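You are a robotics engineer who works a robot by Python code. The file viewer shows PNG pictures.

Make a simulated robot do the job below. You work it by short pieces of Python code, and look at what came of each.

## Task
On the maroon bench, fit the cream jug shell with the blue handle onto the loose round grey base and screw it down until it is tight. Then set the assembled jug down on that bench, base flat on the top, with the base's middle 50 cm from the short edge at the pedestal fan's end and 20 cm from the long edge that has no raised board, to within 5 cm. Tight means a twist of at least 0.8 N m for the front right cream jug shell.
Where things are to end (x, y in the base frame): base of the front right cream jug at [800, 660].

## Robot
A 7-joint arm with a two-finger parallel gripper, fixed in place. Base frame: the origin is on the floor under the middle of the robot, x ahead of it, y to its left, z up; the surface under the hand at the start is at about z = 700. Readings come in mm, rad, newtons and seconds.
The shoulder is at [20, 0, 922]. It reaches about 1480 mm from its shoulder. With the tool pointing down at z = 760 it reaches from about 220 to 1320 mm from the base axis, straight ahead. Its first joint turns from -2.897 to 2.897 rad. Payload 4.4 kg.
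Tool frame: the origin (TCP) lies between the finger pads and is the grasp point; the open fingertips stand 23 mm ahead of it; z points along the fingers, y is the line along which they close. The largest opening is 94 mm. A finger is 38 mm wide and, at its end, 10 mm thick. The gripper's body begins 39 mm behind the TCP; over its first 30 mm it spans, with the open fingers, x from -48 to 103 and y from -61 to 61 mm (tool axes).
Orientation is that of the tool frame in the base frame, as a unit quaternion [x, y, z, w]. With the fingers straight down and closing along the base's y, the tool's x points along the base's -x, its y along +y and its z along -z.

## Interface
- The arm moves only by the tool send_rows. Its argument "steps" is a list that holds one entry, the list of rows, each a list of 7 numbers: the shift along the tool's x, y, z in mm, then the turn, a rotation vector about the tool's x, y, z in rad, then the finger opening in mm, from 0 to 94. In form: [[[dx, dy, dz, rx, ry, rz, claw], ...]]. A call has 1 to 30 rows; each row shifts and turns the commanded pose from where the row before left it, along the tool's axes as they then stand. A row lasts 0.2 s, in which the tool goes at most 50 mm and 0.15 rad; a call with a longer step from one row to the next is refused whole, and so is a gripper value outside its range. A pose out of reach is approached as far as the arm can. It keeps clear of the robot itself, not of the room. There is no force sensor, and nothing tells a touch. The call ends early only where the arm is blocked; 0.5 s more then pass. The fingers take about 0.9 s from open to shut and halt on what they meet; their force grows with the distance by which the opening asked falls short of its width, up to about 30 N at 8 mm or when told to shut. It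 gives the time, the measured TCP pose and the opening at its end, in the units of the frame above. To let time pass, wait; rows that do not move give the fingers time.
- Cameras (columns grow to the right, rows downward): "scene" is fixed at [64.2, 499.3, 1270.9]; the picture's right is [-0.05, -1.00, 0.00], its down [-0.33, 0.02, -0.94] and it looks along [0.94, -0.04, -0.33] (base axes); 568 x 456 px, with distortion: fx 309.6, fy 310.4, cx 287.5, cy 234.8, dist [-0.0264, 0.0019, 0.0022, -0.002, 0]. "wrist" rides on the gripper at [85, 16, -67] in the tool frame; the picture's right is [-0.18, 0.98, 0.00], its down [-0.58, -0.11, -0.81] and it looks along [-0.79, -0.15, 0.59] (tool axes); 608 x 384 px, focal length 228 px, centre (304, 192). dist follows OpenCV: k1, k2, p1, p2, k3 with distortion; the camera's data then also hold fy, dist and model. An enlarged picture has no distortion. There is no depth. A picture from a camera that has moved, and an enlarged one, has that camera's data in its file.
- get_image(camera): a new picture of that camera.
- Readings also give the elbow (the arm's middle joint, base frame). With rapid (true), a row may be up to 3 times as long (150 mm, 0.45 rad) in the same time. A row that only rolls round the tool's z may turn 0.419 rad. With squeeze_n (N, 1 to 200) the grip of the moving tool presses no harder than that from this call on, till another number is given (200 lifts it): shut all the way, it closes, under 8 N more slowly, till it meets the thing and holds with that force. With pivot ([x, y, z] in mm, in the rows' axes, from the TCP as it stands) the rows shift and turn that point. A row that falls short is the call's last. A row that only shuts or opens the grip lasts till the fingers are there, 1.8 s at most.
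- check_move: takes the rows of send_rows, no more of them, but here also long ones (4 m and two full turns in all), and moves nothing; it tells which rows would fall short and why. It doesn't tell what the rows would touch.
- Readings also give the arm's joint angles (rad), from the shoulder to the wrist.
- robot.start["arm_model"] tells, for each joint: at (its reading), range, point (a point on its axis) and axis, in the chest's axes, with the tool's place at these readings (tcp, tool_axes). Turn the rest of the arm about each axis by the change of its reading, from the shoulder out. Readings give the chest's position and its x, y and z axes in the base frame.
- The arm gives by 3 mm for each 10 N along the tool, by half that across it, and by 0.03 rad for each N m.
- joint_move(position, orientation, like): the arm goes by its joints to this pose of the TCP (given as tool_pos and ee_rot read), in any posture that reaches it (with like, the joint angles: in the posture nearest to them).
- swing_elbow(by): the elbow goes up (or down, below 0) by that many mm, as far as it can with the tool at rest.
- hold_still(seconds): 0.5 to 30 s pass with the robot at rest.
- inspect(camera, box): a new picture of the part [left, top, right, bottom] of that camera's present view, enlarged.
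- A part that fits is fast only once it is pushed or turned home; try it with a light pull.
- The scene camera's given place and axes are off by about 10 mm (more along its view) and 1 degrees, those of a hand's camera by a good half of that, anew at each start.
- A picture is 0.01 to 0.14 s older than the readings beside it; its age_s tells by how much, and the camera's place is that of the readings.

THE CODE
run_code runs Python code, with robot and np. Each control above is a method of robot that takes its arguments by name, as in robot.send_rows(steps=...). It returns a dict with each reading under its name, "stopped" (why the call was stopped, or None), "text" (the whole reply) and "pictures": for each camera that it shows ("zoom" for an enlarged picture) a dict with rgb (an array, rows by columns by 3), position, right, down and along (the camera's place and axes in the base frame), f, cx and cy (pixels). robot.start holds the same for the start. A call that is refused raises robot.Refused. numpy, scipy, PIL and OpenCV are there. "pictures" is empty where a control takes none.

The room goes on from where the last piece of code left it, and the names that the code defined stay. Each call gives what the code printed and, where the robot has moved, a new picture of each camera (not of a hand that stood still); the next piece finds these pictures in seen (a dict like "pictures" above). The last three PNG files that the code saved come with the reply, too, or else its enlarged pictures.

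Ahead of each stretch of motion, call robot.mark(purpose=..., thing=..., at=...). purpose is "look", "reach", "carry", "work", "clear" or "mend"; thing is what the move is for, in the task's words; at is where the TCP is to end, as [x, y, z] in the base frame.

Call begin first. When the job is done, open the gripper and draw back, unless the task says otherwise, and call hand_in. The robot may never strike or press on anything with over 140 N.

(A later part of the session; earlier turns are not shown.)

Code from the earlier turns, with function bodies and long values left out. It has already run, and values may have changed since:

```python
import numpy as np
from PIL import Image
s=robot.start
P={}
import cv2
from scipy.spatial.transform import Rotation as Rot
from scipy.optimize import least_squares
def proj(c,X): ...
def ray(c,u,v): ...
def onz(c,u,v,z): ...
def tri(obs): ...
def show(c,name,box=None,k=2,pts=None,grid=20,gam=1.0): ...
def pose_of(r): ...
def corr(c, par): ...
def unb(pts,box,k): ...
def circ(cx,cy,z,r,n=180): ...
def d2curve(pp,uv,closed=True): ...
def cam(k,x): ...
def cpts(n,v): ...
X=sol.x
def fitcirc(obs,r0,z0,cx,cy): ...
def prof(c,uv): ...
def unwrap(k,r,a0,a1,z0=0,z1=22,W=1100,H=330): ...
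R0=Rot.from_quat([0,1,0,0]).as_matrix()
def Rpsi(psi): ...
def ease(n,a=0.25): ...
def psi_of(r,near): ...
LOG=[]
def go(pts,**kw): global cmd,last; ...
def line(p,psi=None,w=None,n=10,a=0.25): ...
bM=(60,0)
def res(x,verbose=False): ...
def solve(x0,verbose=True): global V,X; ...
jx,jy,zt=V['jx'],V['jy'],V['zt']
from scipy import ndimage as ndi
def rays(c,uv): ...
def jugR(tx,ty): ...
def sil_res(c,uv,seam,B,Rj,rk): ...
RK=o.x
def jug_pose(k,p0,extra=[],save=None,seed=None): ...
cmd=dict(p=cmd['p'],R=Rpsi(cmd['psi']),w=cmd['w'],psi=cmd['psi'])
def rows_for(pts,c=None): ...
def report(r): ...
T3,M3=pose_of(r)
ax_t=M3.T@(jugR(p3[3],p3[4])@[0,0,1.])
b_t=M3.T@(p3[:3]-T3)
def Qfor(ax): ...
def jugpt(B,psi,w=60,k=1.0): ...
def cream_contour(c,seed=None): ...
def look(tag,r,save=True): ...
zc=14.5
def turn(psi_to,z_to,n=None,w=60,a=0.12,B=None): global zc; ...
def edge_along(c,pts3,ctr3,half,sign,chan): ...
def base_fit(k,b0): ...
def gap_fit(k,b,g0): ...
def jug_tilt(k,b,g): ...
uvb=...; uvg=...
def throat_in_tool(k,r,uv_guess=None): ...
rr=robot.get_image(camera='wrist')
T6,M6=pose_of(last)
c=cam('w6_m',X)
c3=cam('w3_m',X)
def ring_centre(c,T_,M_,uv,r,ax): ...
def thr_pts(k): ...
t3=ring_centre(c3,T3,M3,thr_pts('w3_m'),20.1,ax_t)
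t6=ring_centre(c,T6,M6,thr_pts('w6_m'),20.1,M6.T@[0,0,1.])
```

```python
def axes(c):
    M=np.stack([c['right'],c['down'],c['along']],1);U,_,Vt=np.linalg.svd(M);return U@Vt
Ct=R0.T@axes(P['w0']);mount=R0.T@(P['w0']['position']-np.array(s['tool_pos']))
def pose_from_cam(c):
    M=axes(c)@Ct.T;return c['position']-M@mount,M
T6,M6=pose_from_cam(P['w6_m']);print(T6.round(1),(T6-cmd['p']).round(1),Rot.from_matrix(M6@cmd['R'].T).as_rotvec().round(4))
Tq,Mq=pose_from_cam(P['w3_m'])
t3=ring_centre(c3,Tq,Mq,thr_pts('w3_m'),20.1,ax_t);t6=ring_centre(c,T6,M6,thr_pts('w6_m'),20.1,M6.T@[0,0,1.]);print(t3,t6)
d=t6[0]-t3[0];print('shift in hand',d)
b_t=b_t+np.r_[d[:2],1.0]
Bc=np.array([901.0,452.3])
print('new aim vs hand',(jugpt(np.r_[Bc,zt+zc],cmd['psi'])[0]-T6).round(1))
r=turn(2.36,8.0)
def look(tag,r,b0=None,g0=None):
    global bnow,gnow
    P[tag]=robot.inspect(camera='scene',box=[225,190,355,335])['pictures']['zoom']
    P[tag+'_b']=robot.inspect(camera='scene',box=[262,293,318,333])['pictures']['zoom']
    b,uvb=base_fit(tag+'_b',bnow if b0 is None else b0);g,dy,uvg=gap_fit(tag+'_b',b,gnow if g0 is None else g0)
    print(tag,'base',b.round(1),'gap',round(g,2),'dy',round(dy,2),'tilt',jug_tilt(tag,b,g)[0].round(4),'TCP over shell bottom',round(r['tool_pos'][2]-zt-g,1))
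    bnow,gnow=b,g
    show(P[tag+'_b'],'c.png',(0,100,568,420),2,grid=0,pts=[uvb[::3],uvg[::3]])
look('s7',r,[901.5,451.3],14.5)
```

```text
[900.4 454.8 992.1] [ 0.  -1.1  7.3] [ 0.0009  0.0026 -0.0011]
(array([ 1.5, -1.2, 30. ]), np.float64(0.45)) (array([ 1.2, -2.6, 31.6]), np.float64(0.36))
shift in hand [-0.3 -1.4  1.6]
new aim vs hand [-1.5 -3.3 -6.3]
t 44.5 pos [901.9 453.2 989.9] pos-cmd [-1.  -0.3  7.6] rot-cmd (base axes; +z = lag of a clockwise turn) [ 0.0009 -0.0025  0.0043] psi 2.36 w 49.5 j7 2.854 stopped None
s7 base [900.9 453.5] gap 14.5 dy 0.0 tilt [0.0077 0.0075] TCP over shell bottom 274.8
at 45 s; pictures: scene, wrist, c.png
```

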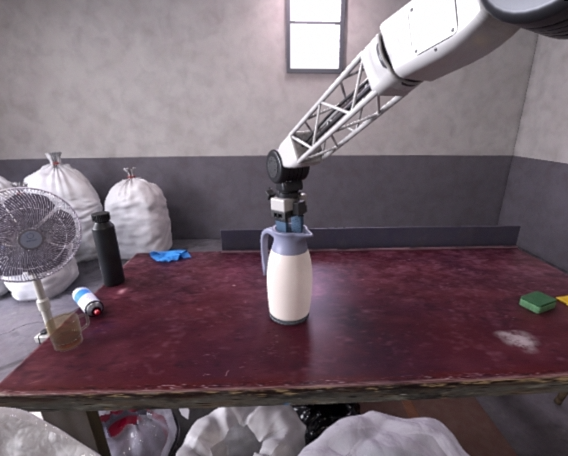

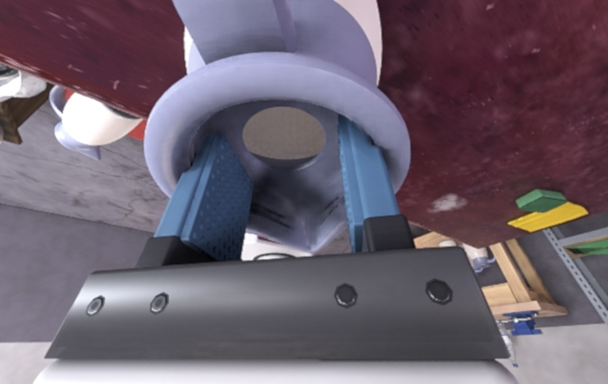

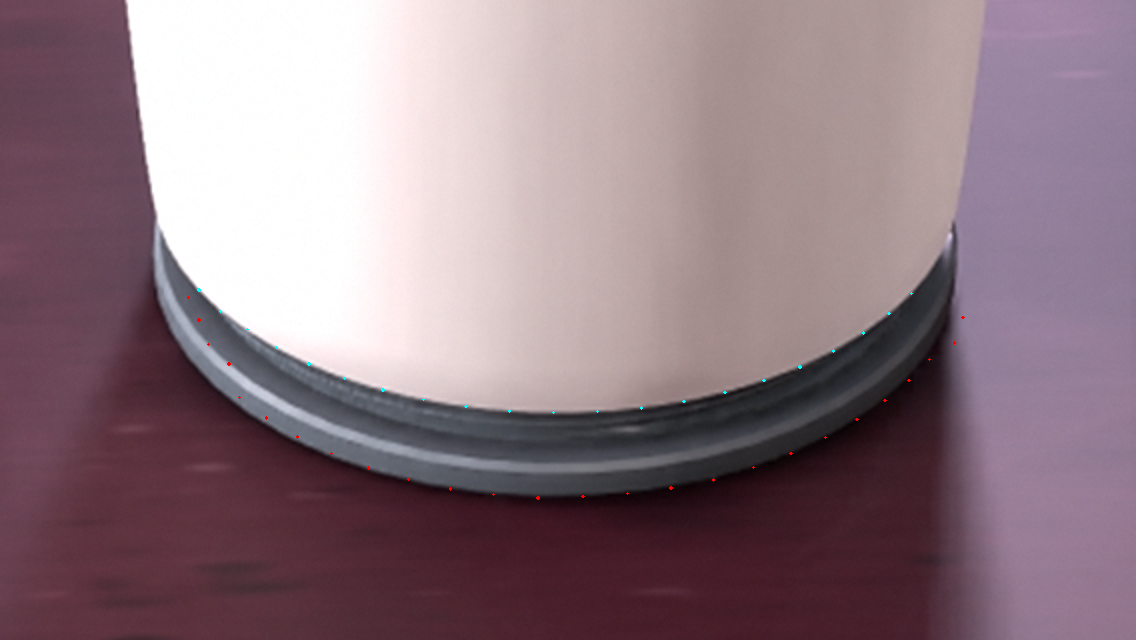

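```python
c=cam('w1_m',X)
def pol(pts,z):
    o=[]
    for u,v in unb(pts,bM,2.5):
        q=onz(c,u,v,zt+z)[:2]-[jx,jy];o.append((round(np.degrees(np.arctan2(q[1],q[0]))),round(np.hypot(*q),1)))
    return o
print('upper thread',pol([(505,680),(560,712),(600,742),(640,768)],265))
print('lower thread',pol([(300,470),(345,555),(375,590),(495,650),(540,670),(575,692),(605,715)],259))
print('fillet',pol([(365,350),(430,540),(470,585),(520,620),(560,640),(850,430),(820,505)],247))
print('spout',pol([(660,865)],271))
cb=cam('s7_b',X)
show(P['s7_b'],'c.png',(0,100,568,420),2,grid=0,pts=[proj(cb,circ(*bnow,zt+.5,63.1)[40:140:2]),proj(cb,circ(*bnow,zt+gnow,RK[0])[40:140:2])])
P['w7_m']=robot.inspect(camera='wrist',box=[150,60,420,260])['pictures']['zoom']
T7,M7=pose_from_cam(P['w7_m']);t7=ring_centre(cam('w7_m',X),T7,M7,thr_pts('w7_m'),20.1,M7.T@[0,0,1.]);print(T7.round(1),t7,(T7+M7@t7[0]).round(1))
```

```text
upper thread [(52, np.float64(39.3)), (66, np.float64(43.3)), (75, np.float64(49.4)), (82, np.float64(55.9))]
lower thread [(-7, np.float64(41.5)), (12, np.float64(42.2)), (21, np.float64(42.5)), (49, np.float64(39.7)), (60, np.float64(40.8)), (69, np.float64(44.3)), (75, np.float64(49.1))]
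fillet [(-24, np.float64(33.3)), (26, np.float64(37.2)), (41, np.float64(39.8)), (55, np.float64(42.3)), (65, np.float64(44.4)), (162, np.float64(33.7)), (141, np.float64(34.7))]
spout [(84, np.float64(76.2))]
[901.6 452.4 990. ] (array([ 1.5, -2.6, 31. ]), np.float64(0.46)) [900.8 454.1 958.9]
at 47 s; pictures: c.png
```

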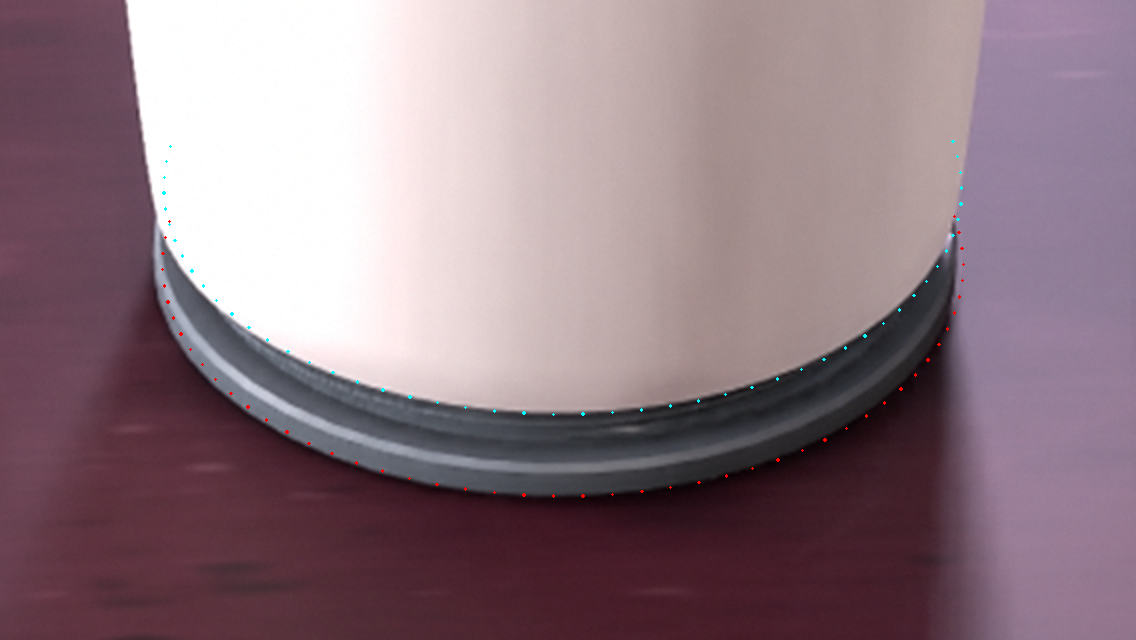

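```python
def base_fit(k,b0):
    c=cam(k,X);b=np.array(b0,float)
    a=c['rgb'].astype(float)+8;cc=dict(c);cc['rgb']=np.stack([np.log(a[...,0]/a[...,1])]*3,-1)
    for half in (25,14,8,5):
        uv=edge_along(cc,circ(b[0],b[1],zt+.5,63.1)[50:128],[b[0],b[1],zt],half,1,[1,0,0])
        o=least_squares(lambda p:d2curve(proj(c,circ(b[0]+p[0],b[1]+p[1],zt+.5,63.1)),uv),[0.1,0.1],loss='soft_l1',f_scale=1.,diff_step=1e-2);b=b+o.x
    return b,uv
def gap_fit(k,b,g0):
    c=cam(k,X);g=g0;dy=0
    for half in (18,8,5):
        uv=edge_along(c,circ(b[0],b[1]+dy,zt+g,RK[0])[58:120],[b[0],b[1],zt+g],half,-1,[0,1,0])
        o=least_squares(lambda p:d2curve(proj(c,circ(b[0],b[1]+dy+p[1],zt+g+p[0],RK[0])),uv),[.1,.1],loss='soft_l1',f_scale=1.,diff_step=1e-2);g+=o.x[0];dy+=o.x[1]
    return g,dy,uv
for k,b0,g0 in(('s5',[902,457.5],18),('s6',[902,452],16),('s7',[901,454.5],14.5)):
    b,uvb=base_fit(k+'_b',b0);g,dy,uvg=gap_fit(k+'_b',b,g0);print(k,b.round(1),'gap',round(g,2),'dy',round(dy,2),jug_tilt(k,b,g)[0].round(4))
bnow,gnow=b,g
def hp(xy,z,psi,w): return (np.r_[xy,z],Rpsi(psi),w,psi)
def send(rows,c,**kw):
    global cmd,last
    r=robot.send_rows(steps=[rows],**kw);cmd=c;last=r;LOG.append((dict(cmd),r));report(r);return r
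def clean(rows):
    return [[0.0 if abs(v)<1e-7 else v for v in row] for row in rows]
def regrip(xy,zfree,znew,psi_to):
    ps=cmd['psi']
    pts=[(np.r_[cmd['p'][:2],zfree],cmd['R'],60,ps),(np.r_[cmd['p'][:2],zfree],cmd['R'],32,ps),hp(xy,znew,ps-0.1,32)]
    n=int(np.ceil((ps-0.1-psi_to)/0.41/0.88))
    pts+=[hp(xy,znew,ps-0.1+(psi_to-ps+0.1)*k,32) for k in ease(n,0.12)]
    pts+=[hp(xy,znew,psi_to,60)]
    rows,c=rows_for(pts);rows=clean(rows);print(len(rows),np.abs(rows).max(0).round(3))
    robot.mark(purpose='reach',thing='cream jug shell',at=pts[-1][0].tolist())
    return send(rows,c)
ax_xy=np.array([900.9,454.6])
r=regrip(ax_xy,990.0,zt+gnow+275,-3.37)
def wrist_axis(tag):
    P[tag]=robot.inspect(camera='wrist',box=[150,60,420,260])['pictures']['zoom']
    T_,M_=pose_from_cam(P[tag]);t=ring_centre(cam(tag,X),T_,M_,thr_pts(tag),20.1,M_.T@[0,0,1.]);print('hand',T_.round(1),'throat in hand',t,'in base',(T_+M_@t[0]).round(1))
    show(P[tag],'a.png',None,1.6,grid=0,gam=.75);return t[0],T_,M_
look('s8',r);t8,T8,M8=wrist_axis('w8_m')
```

```text
s5 [902.1 457.4] gap 18.27 dy -0.02 [0.0052 0.0044]
s6 [901.5 451.3] gap 16.42 dy 0.05 [-0.0003  0.0059]
s7 [900.6 454.7] gap 14.96 dy -0.29 [ 0.0047 -0.0011]
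20 [6.100e-01 2.184e+00 7.704e+00 1.800e-02 3.600e-02 4.000e-01 6.000e+01]
t 56.5 pos [900.3 455.8 990.9] pos-cmd [-0.6  1.2  0.4] rot-cmd (base axes; +z = lag of a clockwise turn) [-0.0026 -0.0124  0.0002] psi -3.37 w 45.6 j7 -2.889 stopped None
s8 base [898.1 456.3] gap 15.18 dy -0.62 tilt [ 0.015  -0.0086] TCP over shell bottom 275.1
hand [896.9 454.7 990.3] throat in hand (array([-0.4, -1.1, 29.7]), np.float64(0.25)) in base [896.6 455.6 960.6]
at 58 s; pictures: scene, wrist, c.png, a.png
```

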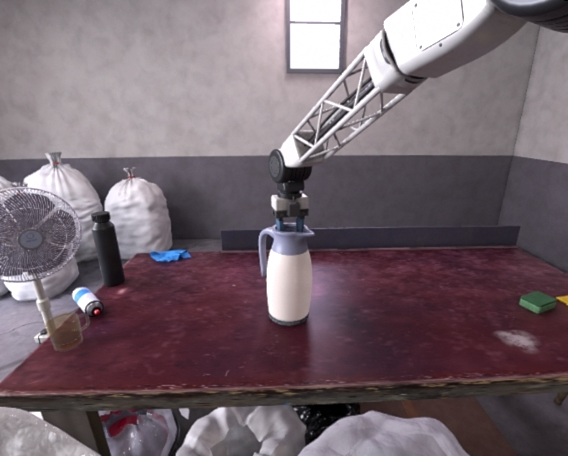

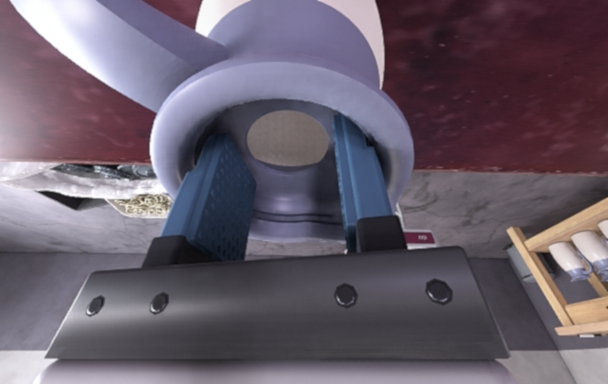

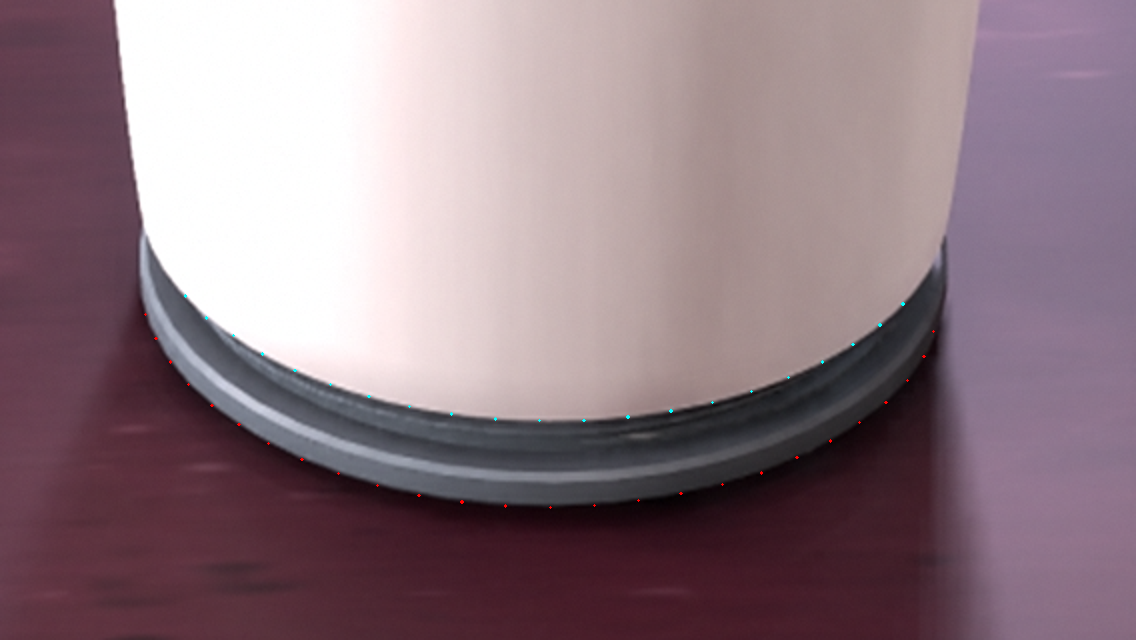

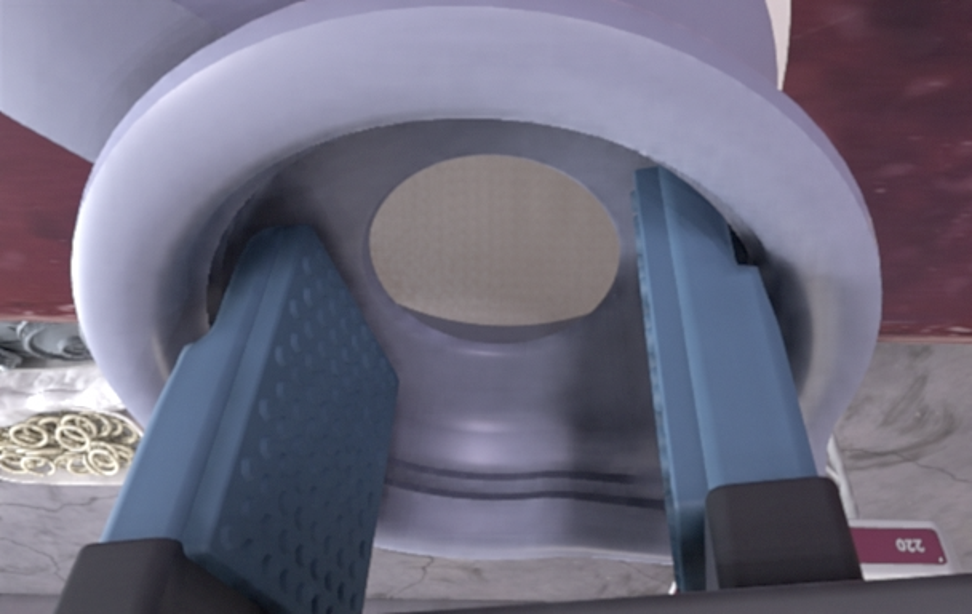

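```python
for i in range(5):
    w=robot.get_image(camera='wrist')['pictures']['wrist'];T_,M_=pose_from_cam(w)
    print(T_.round(1),Rot.from_matrix(M_@cmd['R'].T).as_rotvec().round(4),w['age_s'])
look('s8',r);t8,T8,M8=wrist_axis('w8_m')
show(P['s8'],'b.png',(150,0,430,453),2,grid=0)
```

```text
[896.9 454.7 990.3] [-0.0026 -0.013   0.0027] 0.03
[896.9 454.7 990.3] [-0.0026 -0.013   0.0027] 0.02
[896.9 454.6 990.3] [-0.0027 -0.013   0.0026] 0.043
[896.9 454.6 990.3] [-0.0027 -0.013   0.0027] 0.013
[896.9 454.7 990.3] [-0.0027 -0.013   0.0026] 0.037
s8 base [898.1 456.2] gap 15.18 dy -0.63 tilt [ 0.0151 -0.0085] TCP over shell bottom 275.1
hand [896.9 454.7 990.3] throat in hand (array([-0.3, -1.1, 29.7]), np.float64(0.31)) in base [896.7 455.6 960.6]
at 61 s; pictures: c.png, a.png, b.png
```

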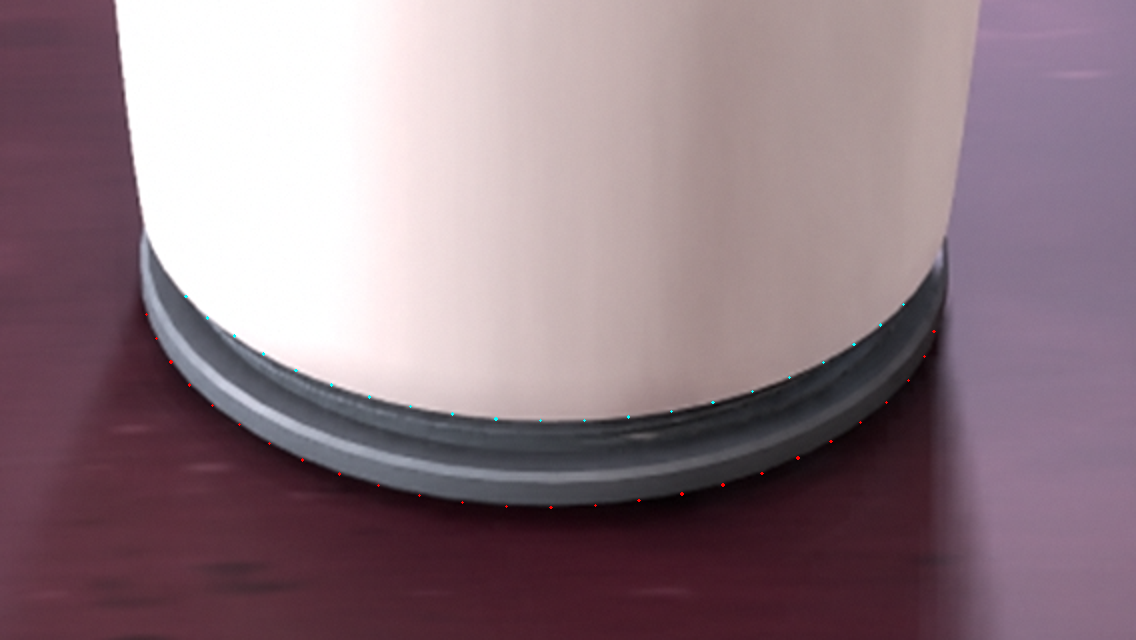

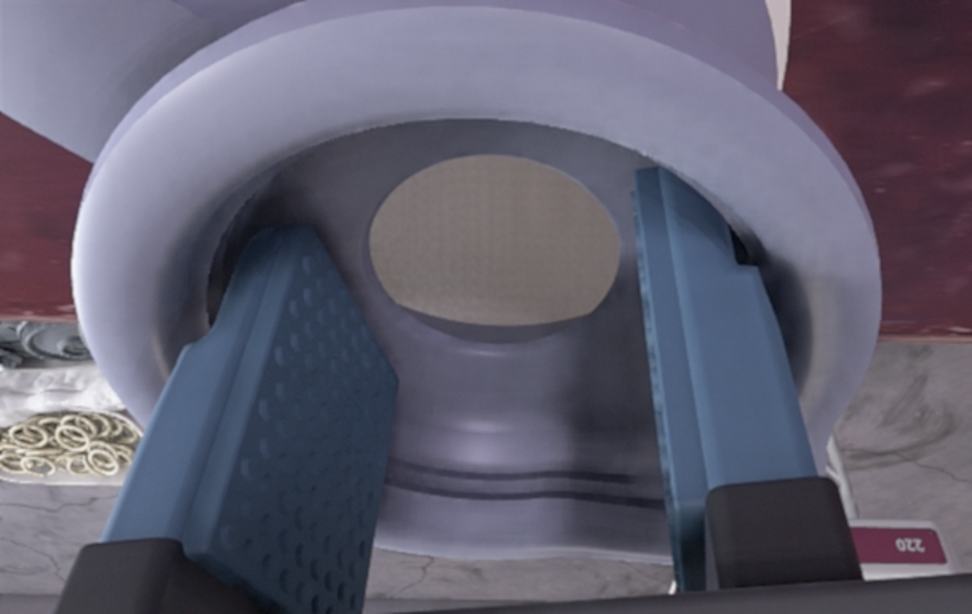

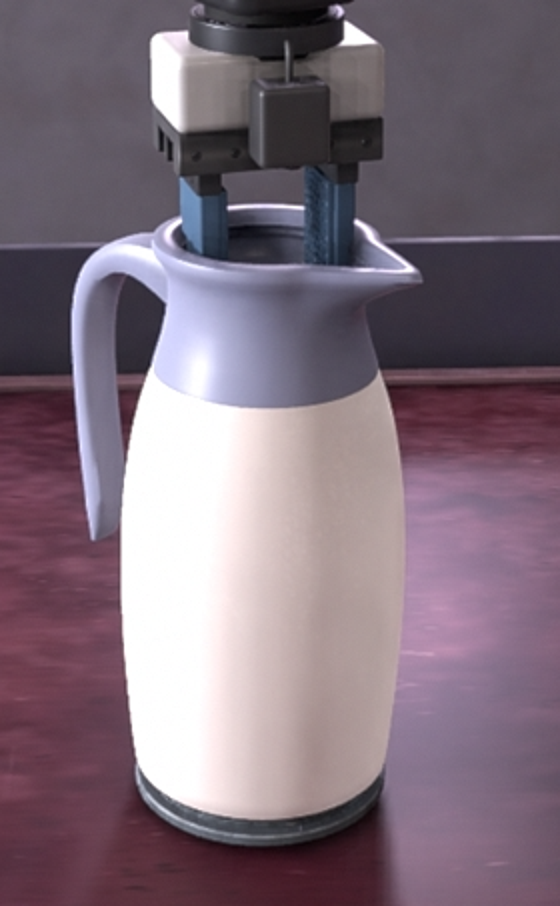

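```python
def stroke(xy,z,psi_to,step=0.27,npress=3,a=0.12):
    p0=cmd['p'];ps=cmd['psi'];pts=[]
    for k in ease(npress,0.5):
        q=p0+(np.r_[xy,z]-p0)*k;pts.append(hp(q[:2],q[2],ps,60))
    n=int(np.ceil((psi_to-ps)/step/(1-a)))
    pts+=[hp(xy,z,ps+(psi_to-ps)*k,60) for k in ease(n,a)]
    rows,c=rows_for(pts);rows=clean(rows);print(len(rows),np.abs(rows).max(0).round(3))
    robot.mark(purpose='work',thing='cream jug shell',at=pts[-1][0].tolist())
    return send(rows,c)
r=stroke([899.5,455.4],980.5,2.37)
look('s9',r,g0=11.3);t9,T9,M9=wrist_axis('w9_m')
```

```text
28 [ 0.709  0.658  6.029  0.     0.     0.261 60.   ]
t 67.2 pos [899.3 455.4 986.1] pos-cmd [-0.2  0.   5.6] rot-cmd (base axes; +z = lag of a clockwise turn) [ 0.0016 -0.0253  0.0061] psi 2.37 w 45.8 j7 2.852 stopped None
s9 base [897.5 454.7] gap 11.52 dy -0.21 tilt [0.0045 0.0001] TCP over shell bottom 274.0
hand [897.2 454.8 986.3] throat in hand (array([-0.7, -1.3, 30. ]), np.float64(0.38)) in base [896.7 455.3 956.3]
at 69 s; pictures: scene, wrist, c.png, a.png
```

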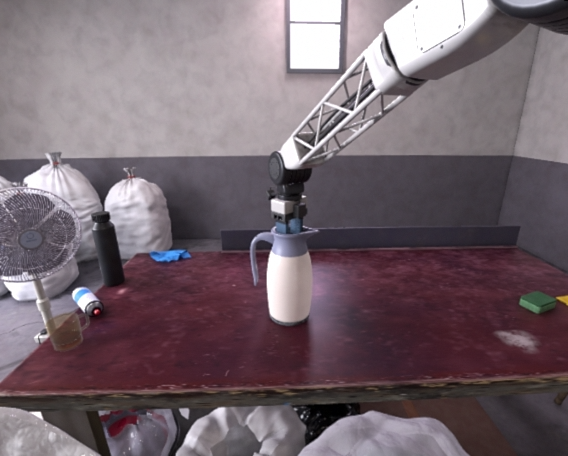

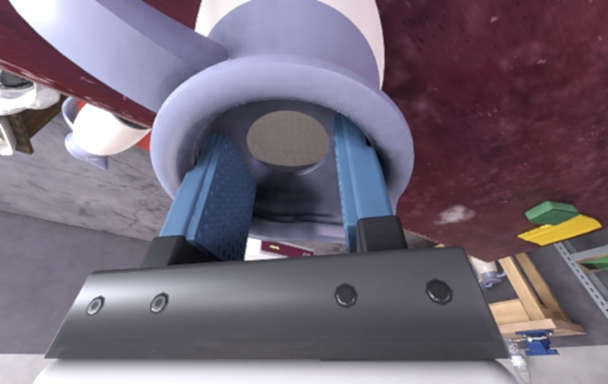

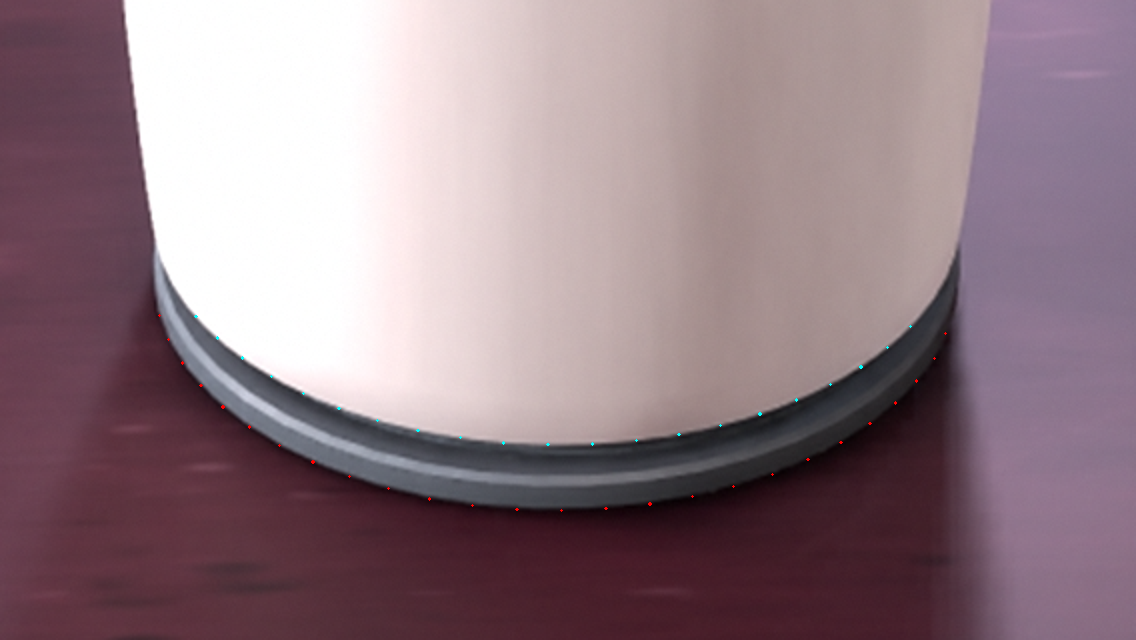

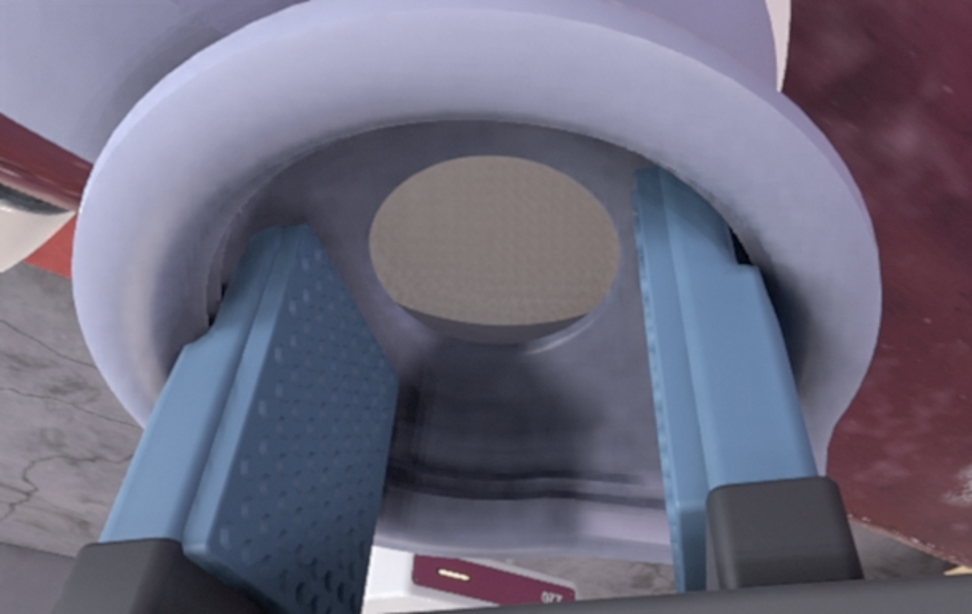

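```python
r=regrip(np.array([898.2,455.0]),986.0,zt+gnow+274.6,-3.37)
look('s10',r);t10,T10,M10=wrist_axis('w10_m')
if 43<r['gripper_width']<56 and np.hypot(*(np.array(r['tool_pos'][:2])-cmd['p'][:2]))<4:
    r=stroke([898.2,455.0],zt+gnow+274.6-10,2.37)
    look('s11',r,g0=7.9);t11,T11,M11=wrist_axis('w11_m')
```

```text
20 [ 1.211  0.62   5.5    0.     0.     0.4   60.   ]
t 78.3 pos [898.3 455.7 985.9] pos-cmd [ 0.1  0.7 -0.8] rot-cmd (base axes; +z = lag of a clockwise turn) [-0.0026 -0.0124  0.0002] psi -3.37 w 46.6 j7 -2.885 stopped None
s10 base [894.5 455.4] gap 11.75 dy -0.41 tilt [ 0.0184 -0.0038] TCP over shell bottom 273.6
hand [896.  454.4 986.7] throat in hand (array([-0.8, -1.2, 29.8]), np.float64(0.26)) in base [895.4 455.3 956.9]
28 [ 0.     0.     5.863  0.     0.     0.261 60.   ]
t 85.9 pos [898.1 454.4 982.6] pos-cmd [-0.1 -0.6  5.7] rot-cmd (base axes; +z = lag of a clockwise turn) [ 0.0061 -0.0256  0.0061] psi 2.37 w 46.9 j7 2.847 stopped None
s11 base [895.9 453.6] gap 8.18 dy -0.12 tilt [0.0049 0.0017] TCP over shell bottom 273.8
hand [896.1 453.6 981.8] throat in hand (array([-1.1, -1.3, 30.1]), np.float64(0.3)) in base [895.2 454.  951.7]
at 87 s; pictures: scene, wrist, c.png, a.png
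```

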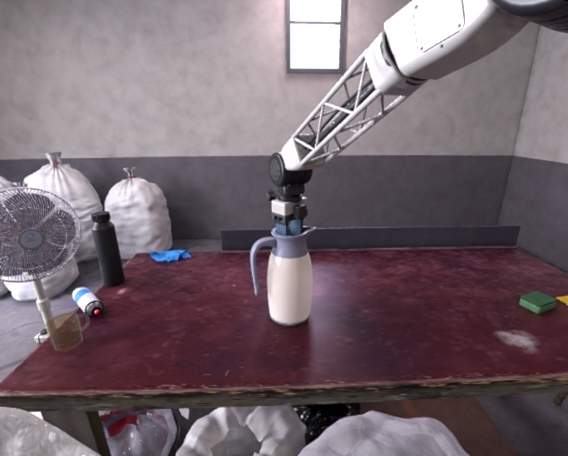

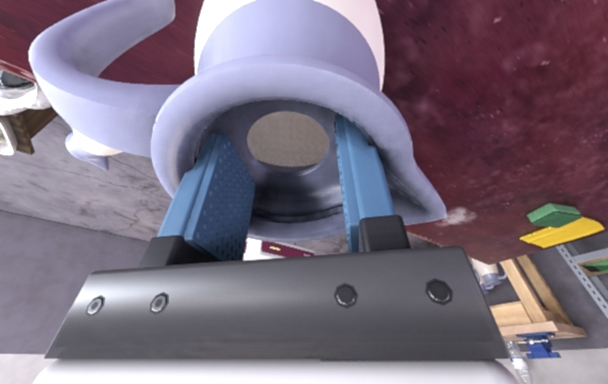

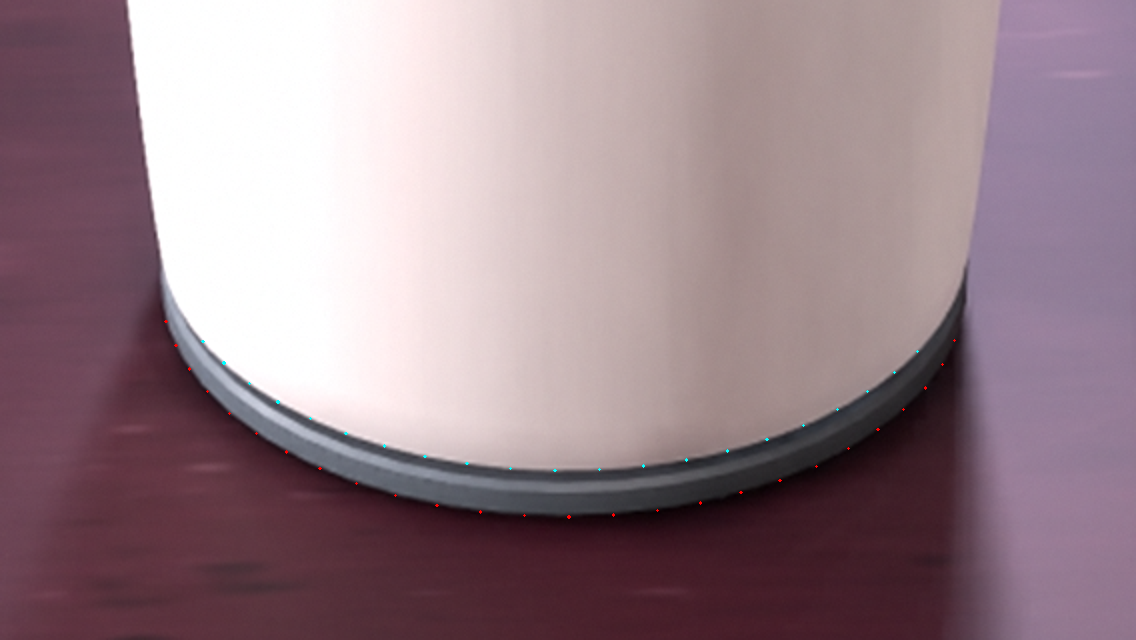

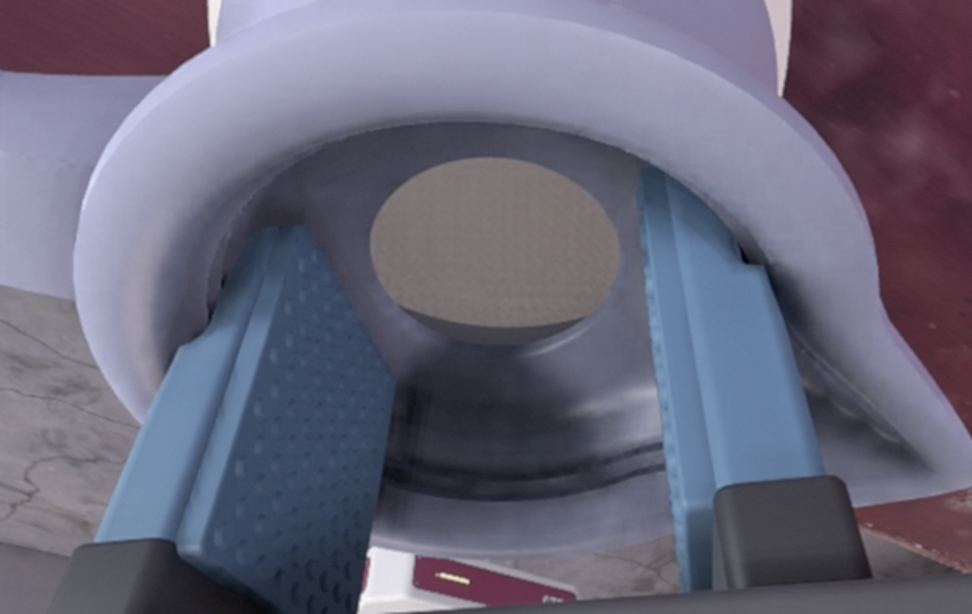

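```python
r=regrip(np.array([896.8,454.0]),982.3,zt+gnow+274.4,-3.37)
look('s12',r);t12,T12,M12=wrist_axis('w12_m')
def lag():
    w=robot.get_image(camera='wrist')['pictures']['wrist'];T_,M_=pose_from_cam(w);return Rot.from_matrix(M_@cmd['R'].T).as_rotvec()[2],T_[2]-cmd['p'][2]
if 43<r['gripper_width']<58 and np.hypot(*(np.array(r['tool_pos'][:2])-cmd['p'][:2]))<4:
    r=stroke([896.8,454.0],zt+gnow+274.4-16,0.1,step=0.25,npress=4);print('lag, press',lag())
    look('s13',r,g0=6);t13,T13,M13=wrist_axis('w13_m')
```

```text
20 [ 1.701  0.259  5.369  0.     0.     0.4   60.   ]
t 97.0 pos [895.1 452.9 980.6] pos-cmd [-1.7 -1.1 -2.6] rot-cmd (base axes; +z = lag of a clockwise turn) [ 0.0022 -0.0018 -0.    ] psi -3.37 w 49.6 j7 -2.892 stopped None
s12 base [895.8 452.2] gap 8.13 dy -0.13 tilt [0.0045 0.002 ] TCP over shell bottom 271.9
hand [893.6 453.6 981.3] throat in hand (array([ 0.5, -0.4, 28.2]), np.float64(0.35)) in base [894.  454.1 953.1]
20 [ 0.     0.     6.018  0.     0.     0.246 60.   ]
t 102.9 pos [898.4 454.  979.7] pos-cmd [ 1.6  0.  12.6] rot-cmd (base axes; +z = lag of a clockwise turn) [-0.002   0.0001  0.014 ] psi 0.1 w 49.8 j7 0.565 stopped None
lag, press (np.float64(0.015194041141437992), np.float64(11.735853464566958))
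s13 base [897.4 453.3] gap 5.71 dy 1.88 tilt [0.0051 0.0015] TCP over shell bottom 273.4
hand [896.7 452.9 979.7] throat in hand (array([ 0.8, -0.1, 27.5]), np.float64(0.38)) in base [895.9 452.8 952.2]
at 104 s; pictures: scene, wrist, c.png, a.png
```

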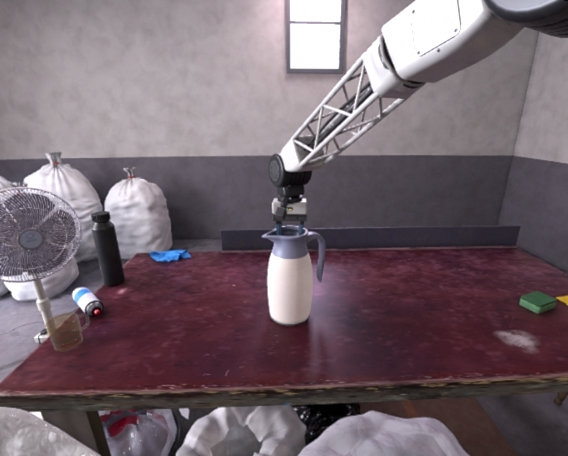

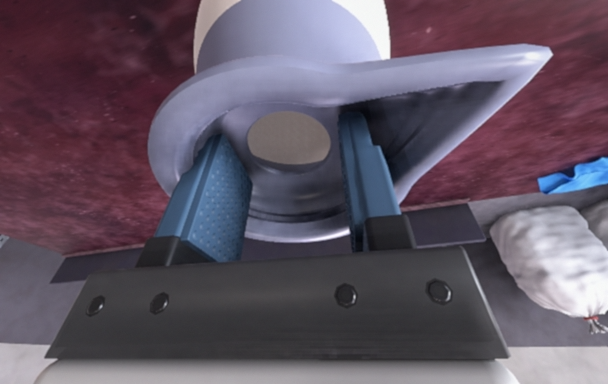

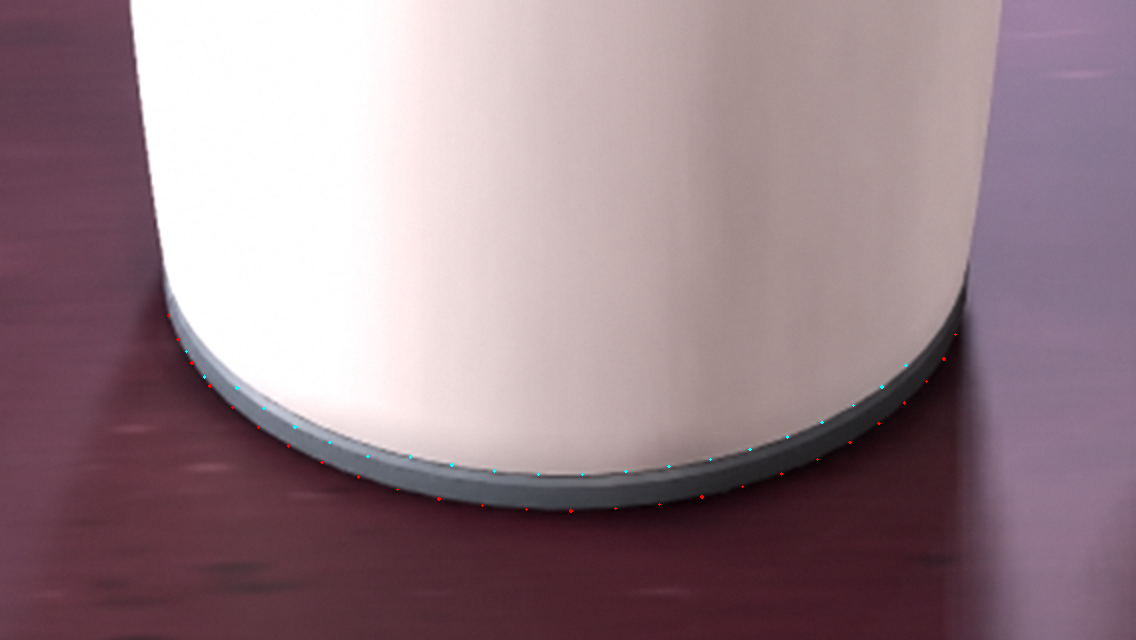

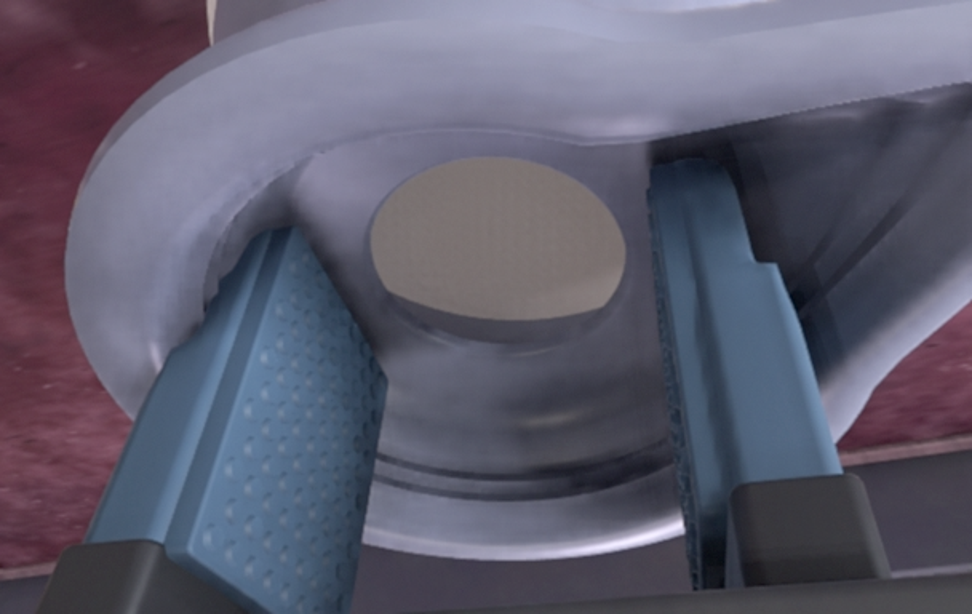

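```python
xy=[897.0,453.6];zp=cmd['p'][2]-3
hist=[]
for i in range(3):
    ps=cmd['psi'];p0=cmd['p']
    pts=[hp(p0[:2]+(np.array(xy)-p0[:2])*k,p0[2]+(zp-p0[2])*min(1,2*k),ps+0.33*k,60) for k in ease(4,0.3)]
    rows,c=rows_for(pts);robot.mark(purpose='work',thing='cream jug shell',at=pts[-1][0].tolist())
    r=send(clean(rows),c);L=lag();print('lag, press',np.round(L,4));hist.append(L[0])
    if L[0]>0.04: break
look('s14',r,g0=6);t14,T14,M14=wrist_axis('w14_m')
```

```text
t 105.7 pos [898.2 453.9 979.6] pos-cmd [ 1.2  0.3 15.5] rot-cmd (base axes; +z = lag of a clockwise turn) [-0.0032 -0.0054  0.0148] psi 0.43 w 49.8 j7 0.899 stopped None
lag, press [1.3400e-02 1.4698e+01]
t 107.2 pos [898.2 453.3 978.1] pos-cmd [ 1.2 -0.3 14. ] rot-cmd (base axes; +z = lag of a clockwise turn) [-0.0004 -0.0063  0.0172] psi 0.76 w 47.1 j7 1.222 stopped None
lag, press [ 0.0158 13.2275]
t 108.4 pos [898.1 453.4 978. ] pos-cmd [ 1.1 -0.2 13.9] rot-cmd (base axes; +z = lag of a clockwise turn) [-0.0004 -0.0045  0.0167] psi 1.09 w 46.3 j7 1.553 stopped None
lag, press [ 0.0161 14.2964]
s14 base [898.  452.7] gap 5.6 dy 1.96 tilt [0.005  0.0017] TCP over shell bottom 271.8
hand [896.8 451.7 978.2] throat in hand (array([ 0.6, -0.2, 27.2]), np.float64(0.5)) in base [896.4 452.2 951. ]
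at 110 s; pictures: scene, wrist, c.png, a.png
```

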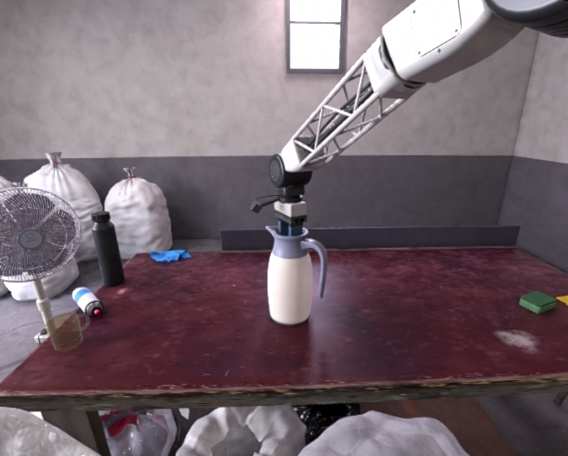

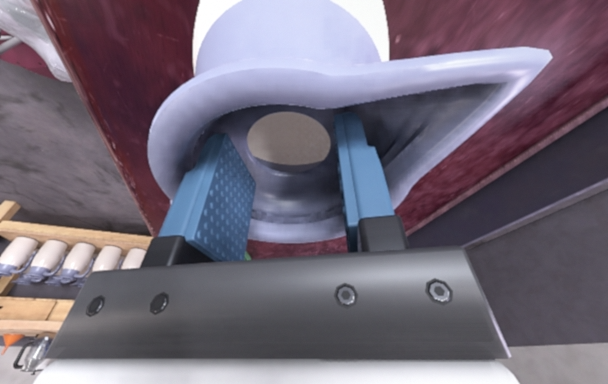

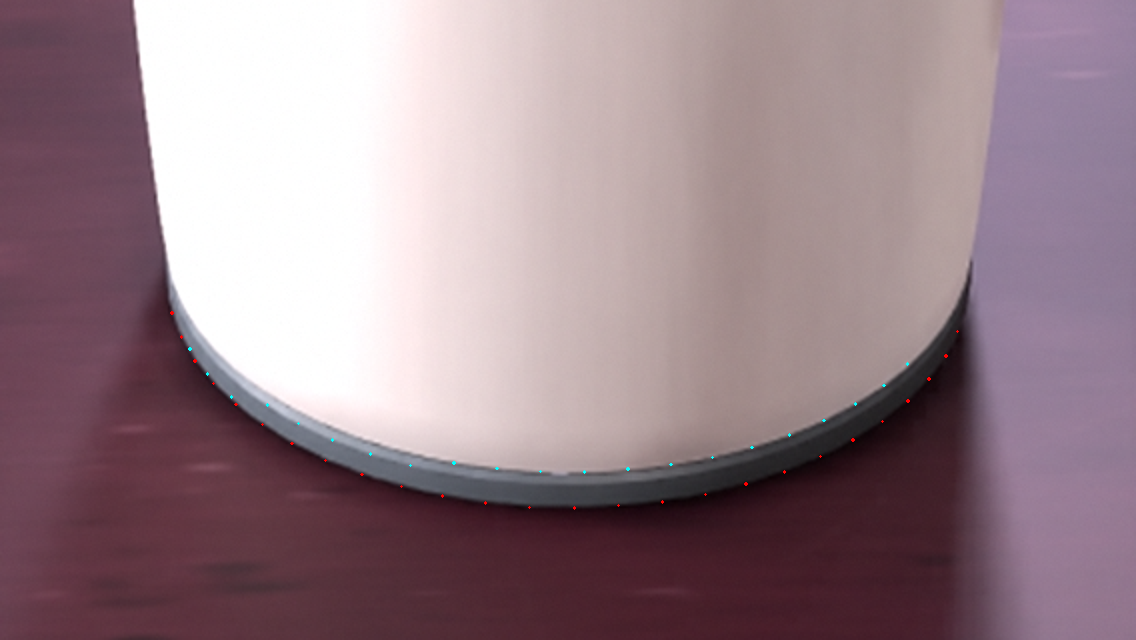

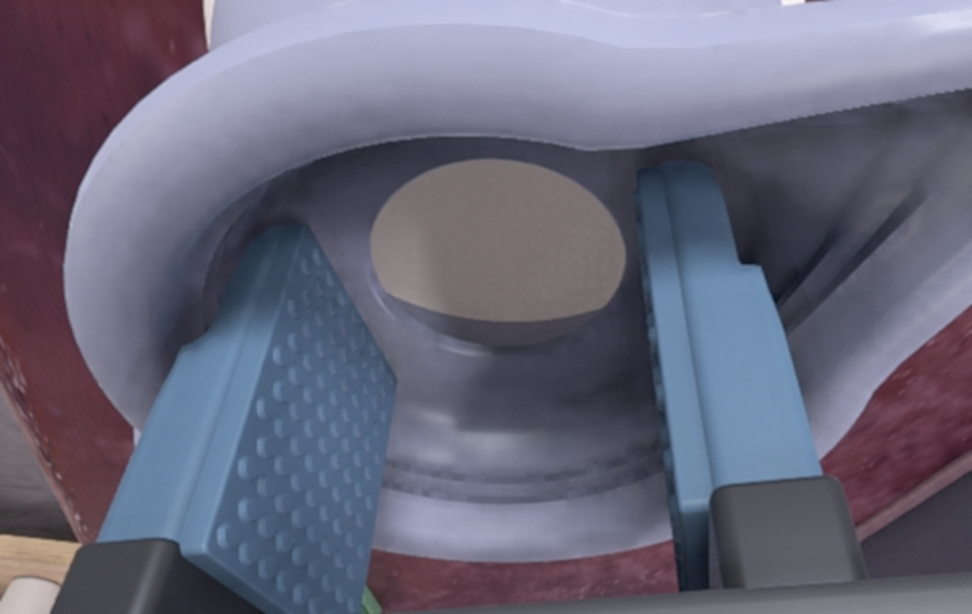

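```python
def seam_profile(k,b):
    c=cam(k,X);zs=np.arange(-4,16,0.1);a=np.radians(np.linspace(160,195,60));A,Z=np.meshgrid(a,zs)
    Qp=np.stack([b[0]+63*np.cos(A),b[1]+63*np.sin(A),zt+Z],-1).reshape(-1,3);uv=proj(c,Qp)
    g=ndi.map_coordinates(P[k]['rgb'][...,1].astype(float),[uv[:,1],uv[:,0]],order=3).reshape(len(zs),-1).mean(1)
    def cross(lo,hi):
        m=(zs>=lo)&(zs<=hi);z=zs[m];d=np.gradient(g[m]);i=d.argmax();w=np.clip(d-.4*d.max(),0,None)*(abs(z-z[i])<1);return (w@z)/w.sum()
    zb=cross(-2,2);zj=cross(4.5,15);return zs-zb,g,zj-zb
import PIL.ImageDraw as D
im=Image.new('RGB',(1000,500),'white');d=D.Draw(im)
for (k,b0),col in zip([('s9_b',[897.5,454.7]),('s11_b',[895.9,453.6]),('s12_b',[895.8,452.2]),('s13_b',[897.4,453.3]),('s14_b',[898,452.7])],['black','blue','cyan','green','red']):
    z,g,h=seam_profile(k,b0);print(k,round(h,2));d.line([(200+50*a,500-2*b) for a,b in zip(z,g)],fill=col)
for i in range(0,15): d.line([(200+50*i,490),(200+50*i,500)],fill='black');d.text((200+50*i,478),str(i),fill='black')
im.save('a.png')
P['s14_z']=robot.inspect(camera='scene',box=[276,312,304,330])['pictures']['zoom'];show(P['s14_z'],'b.png',None,2,grid=0)
for c_,r_ in LOG: print(round(c_['psi'],2),r_['joint angles'],'j1+j7',round(r_['joint angles'][0]+r_['joint angles'][6],3),'press',round(r_['tool_pos'][2]-c_['p'][2],1))
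```

```text
s9_b 11.11
s11_b 7.75
s12_b 7.72
s13_b 6.03
s14_b 6.03
-1.57 [-0.002, 0.229, 0.302, 1.649, 0.005, 0.962, -1.576] j1+j7 -1.578 press 0.1
-1.57 [0.0, 0.253, 0.333, 1.662, 0.003, 0.895, -1.576] j1+j7 -1.576 press -0.4
-1.57 [0.0, 0.255, 0.332, 1.66, 0.012, 0.901, -1.583] j1+j7 -1.583 press 1.9
-1.57 [0.0, 0.246, 0.326, 1.658, 0.005, 0.913, -1.578] j1+j7 -1.578 press -1.2
-3.38 [-0.48, 0.499, 0.246, 1.309, -0.012, 1.129, -2.889] j1+j7 -3.369 press -1.8
-3.38 [-0.482, 0.506, 0.257, 1.314, -0.014, 1.105, -2.885] j1+j7 -3.367 press 3.9
-0.6 [-0.473, 0.469, 0.284, 1.339, 0.031, 1.019, -0.145] j1+j7 -0.618 press 6.2
2.36 [-0.48, 0.506, 0.244, 1.337, -0.035, 1.079, 2.854] j1+j7 2.374 press 7.6
-3.37 [-0.478, 0.503, 0.227, 1.367, -0.007, 1.037, -2.889] j1+j7 -3.367 press 0.4
2.37 [-0.48, 0.476, 0.278, 1.346, -0.012, 1.018, 2.852] j1+j7 2.372 press 5.6
-3.37 [-0.48, 0.487, 0.258, 1.354, -0.009, 1.033, -2.885] j1+j7 -3.365 press -0.8
2.37 [-0.478, 0.494, 0.244, 1.372, -0.007, 1.007, 2.847] j1+j7 2.369 press 5.7
-3.37 [-0.478, 0.478, 0.284, 1.344, 0.0, 1.035, -2.892] j1+j7 -3.37 press -2.6
0.1 [-0.478, 0.499, 0.25, 1.36, -0.003, 1.033, 0.565] j1+j7 0.087 press 12.6
0.43 [-0.478, 0.497, 0.253, 1.36, -0.007, 1.03, 0.899] j1+j7 0.421 press 15.5
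0.76 [-0.476, 0.496, 0.255, 1.36, -0.002, 1.028, 1.222] j1+j7 0.746 press 14.0
1.09 [-0.478, 0.496, 0.258, 1.356, -0.003, 1.028, 1.553] j1+j7 1.075 press 13.9
at 112 s; pictures: a.png, b.png
```

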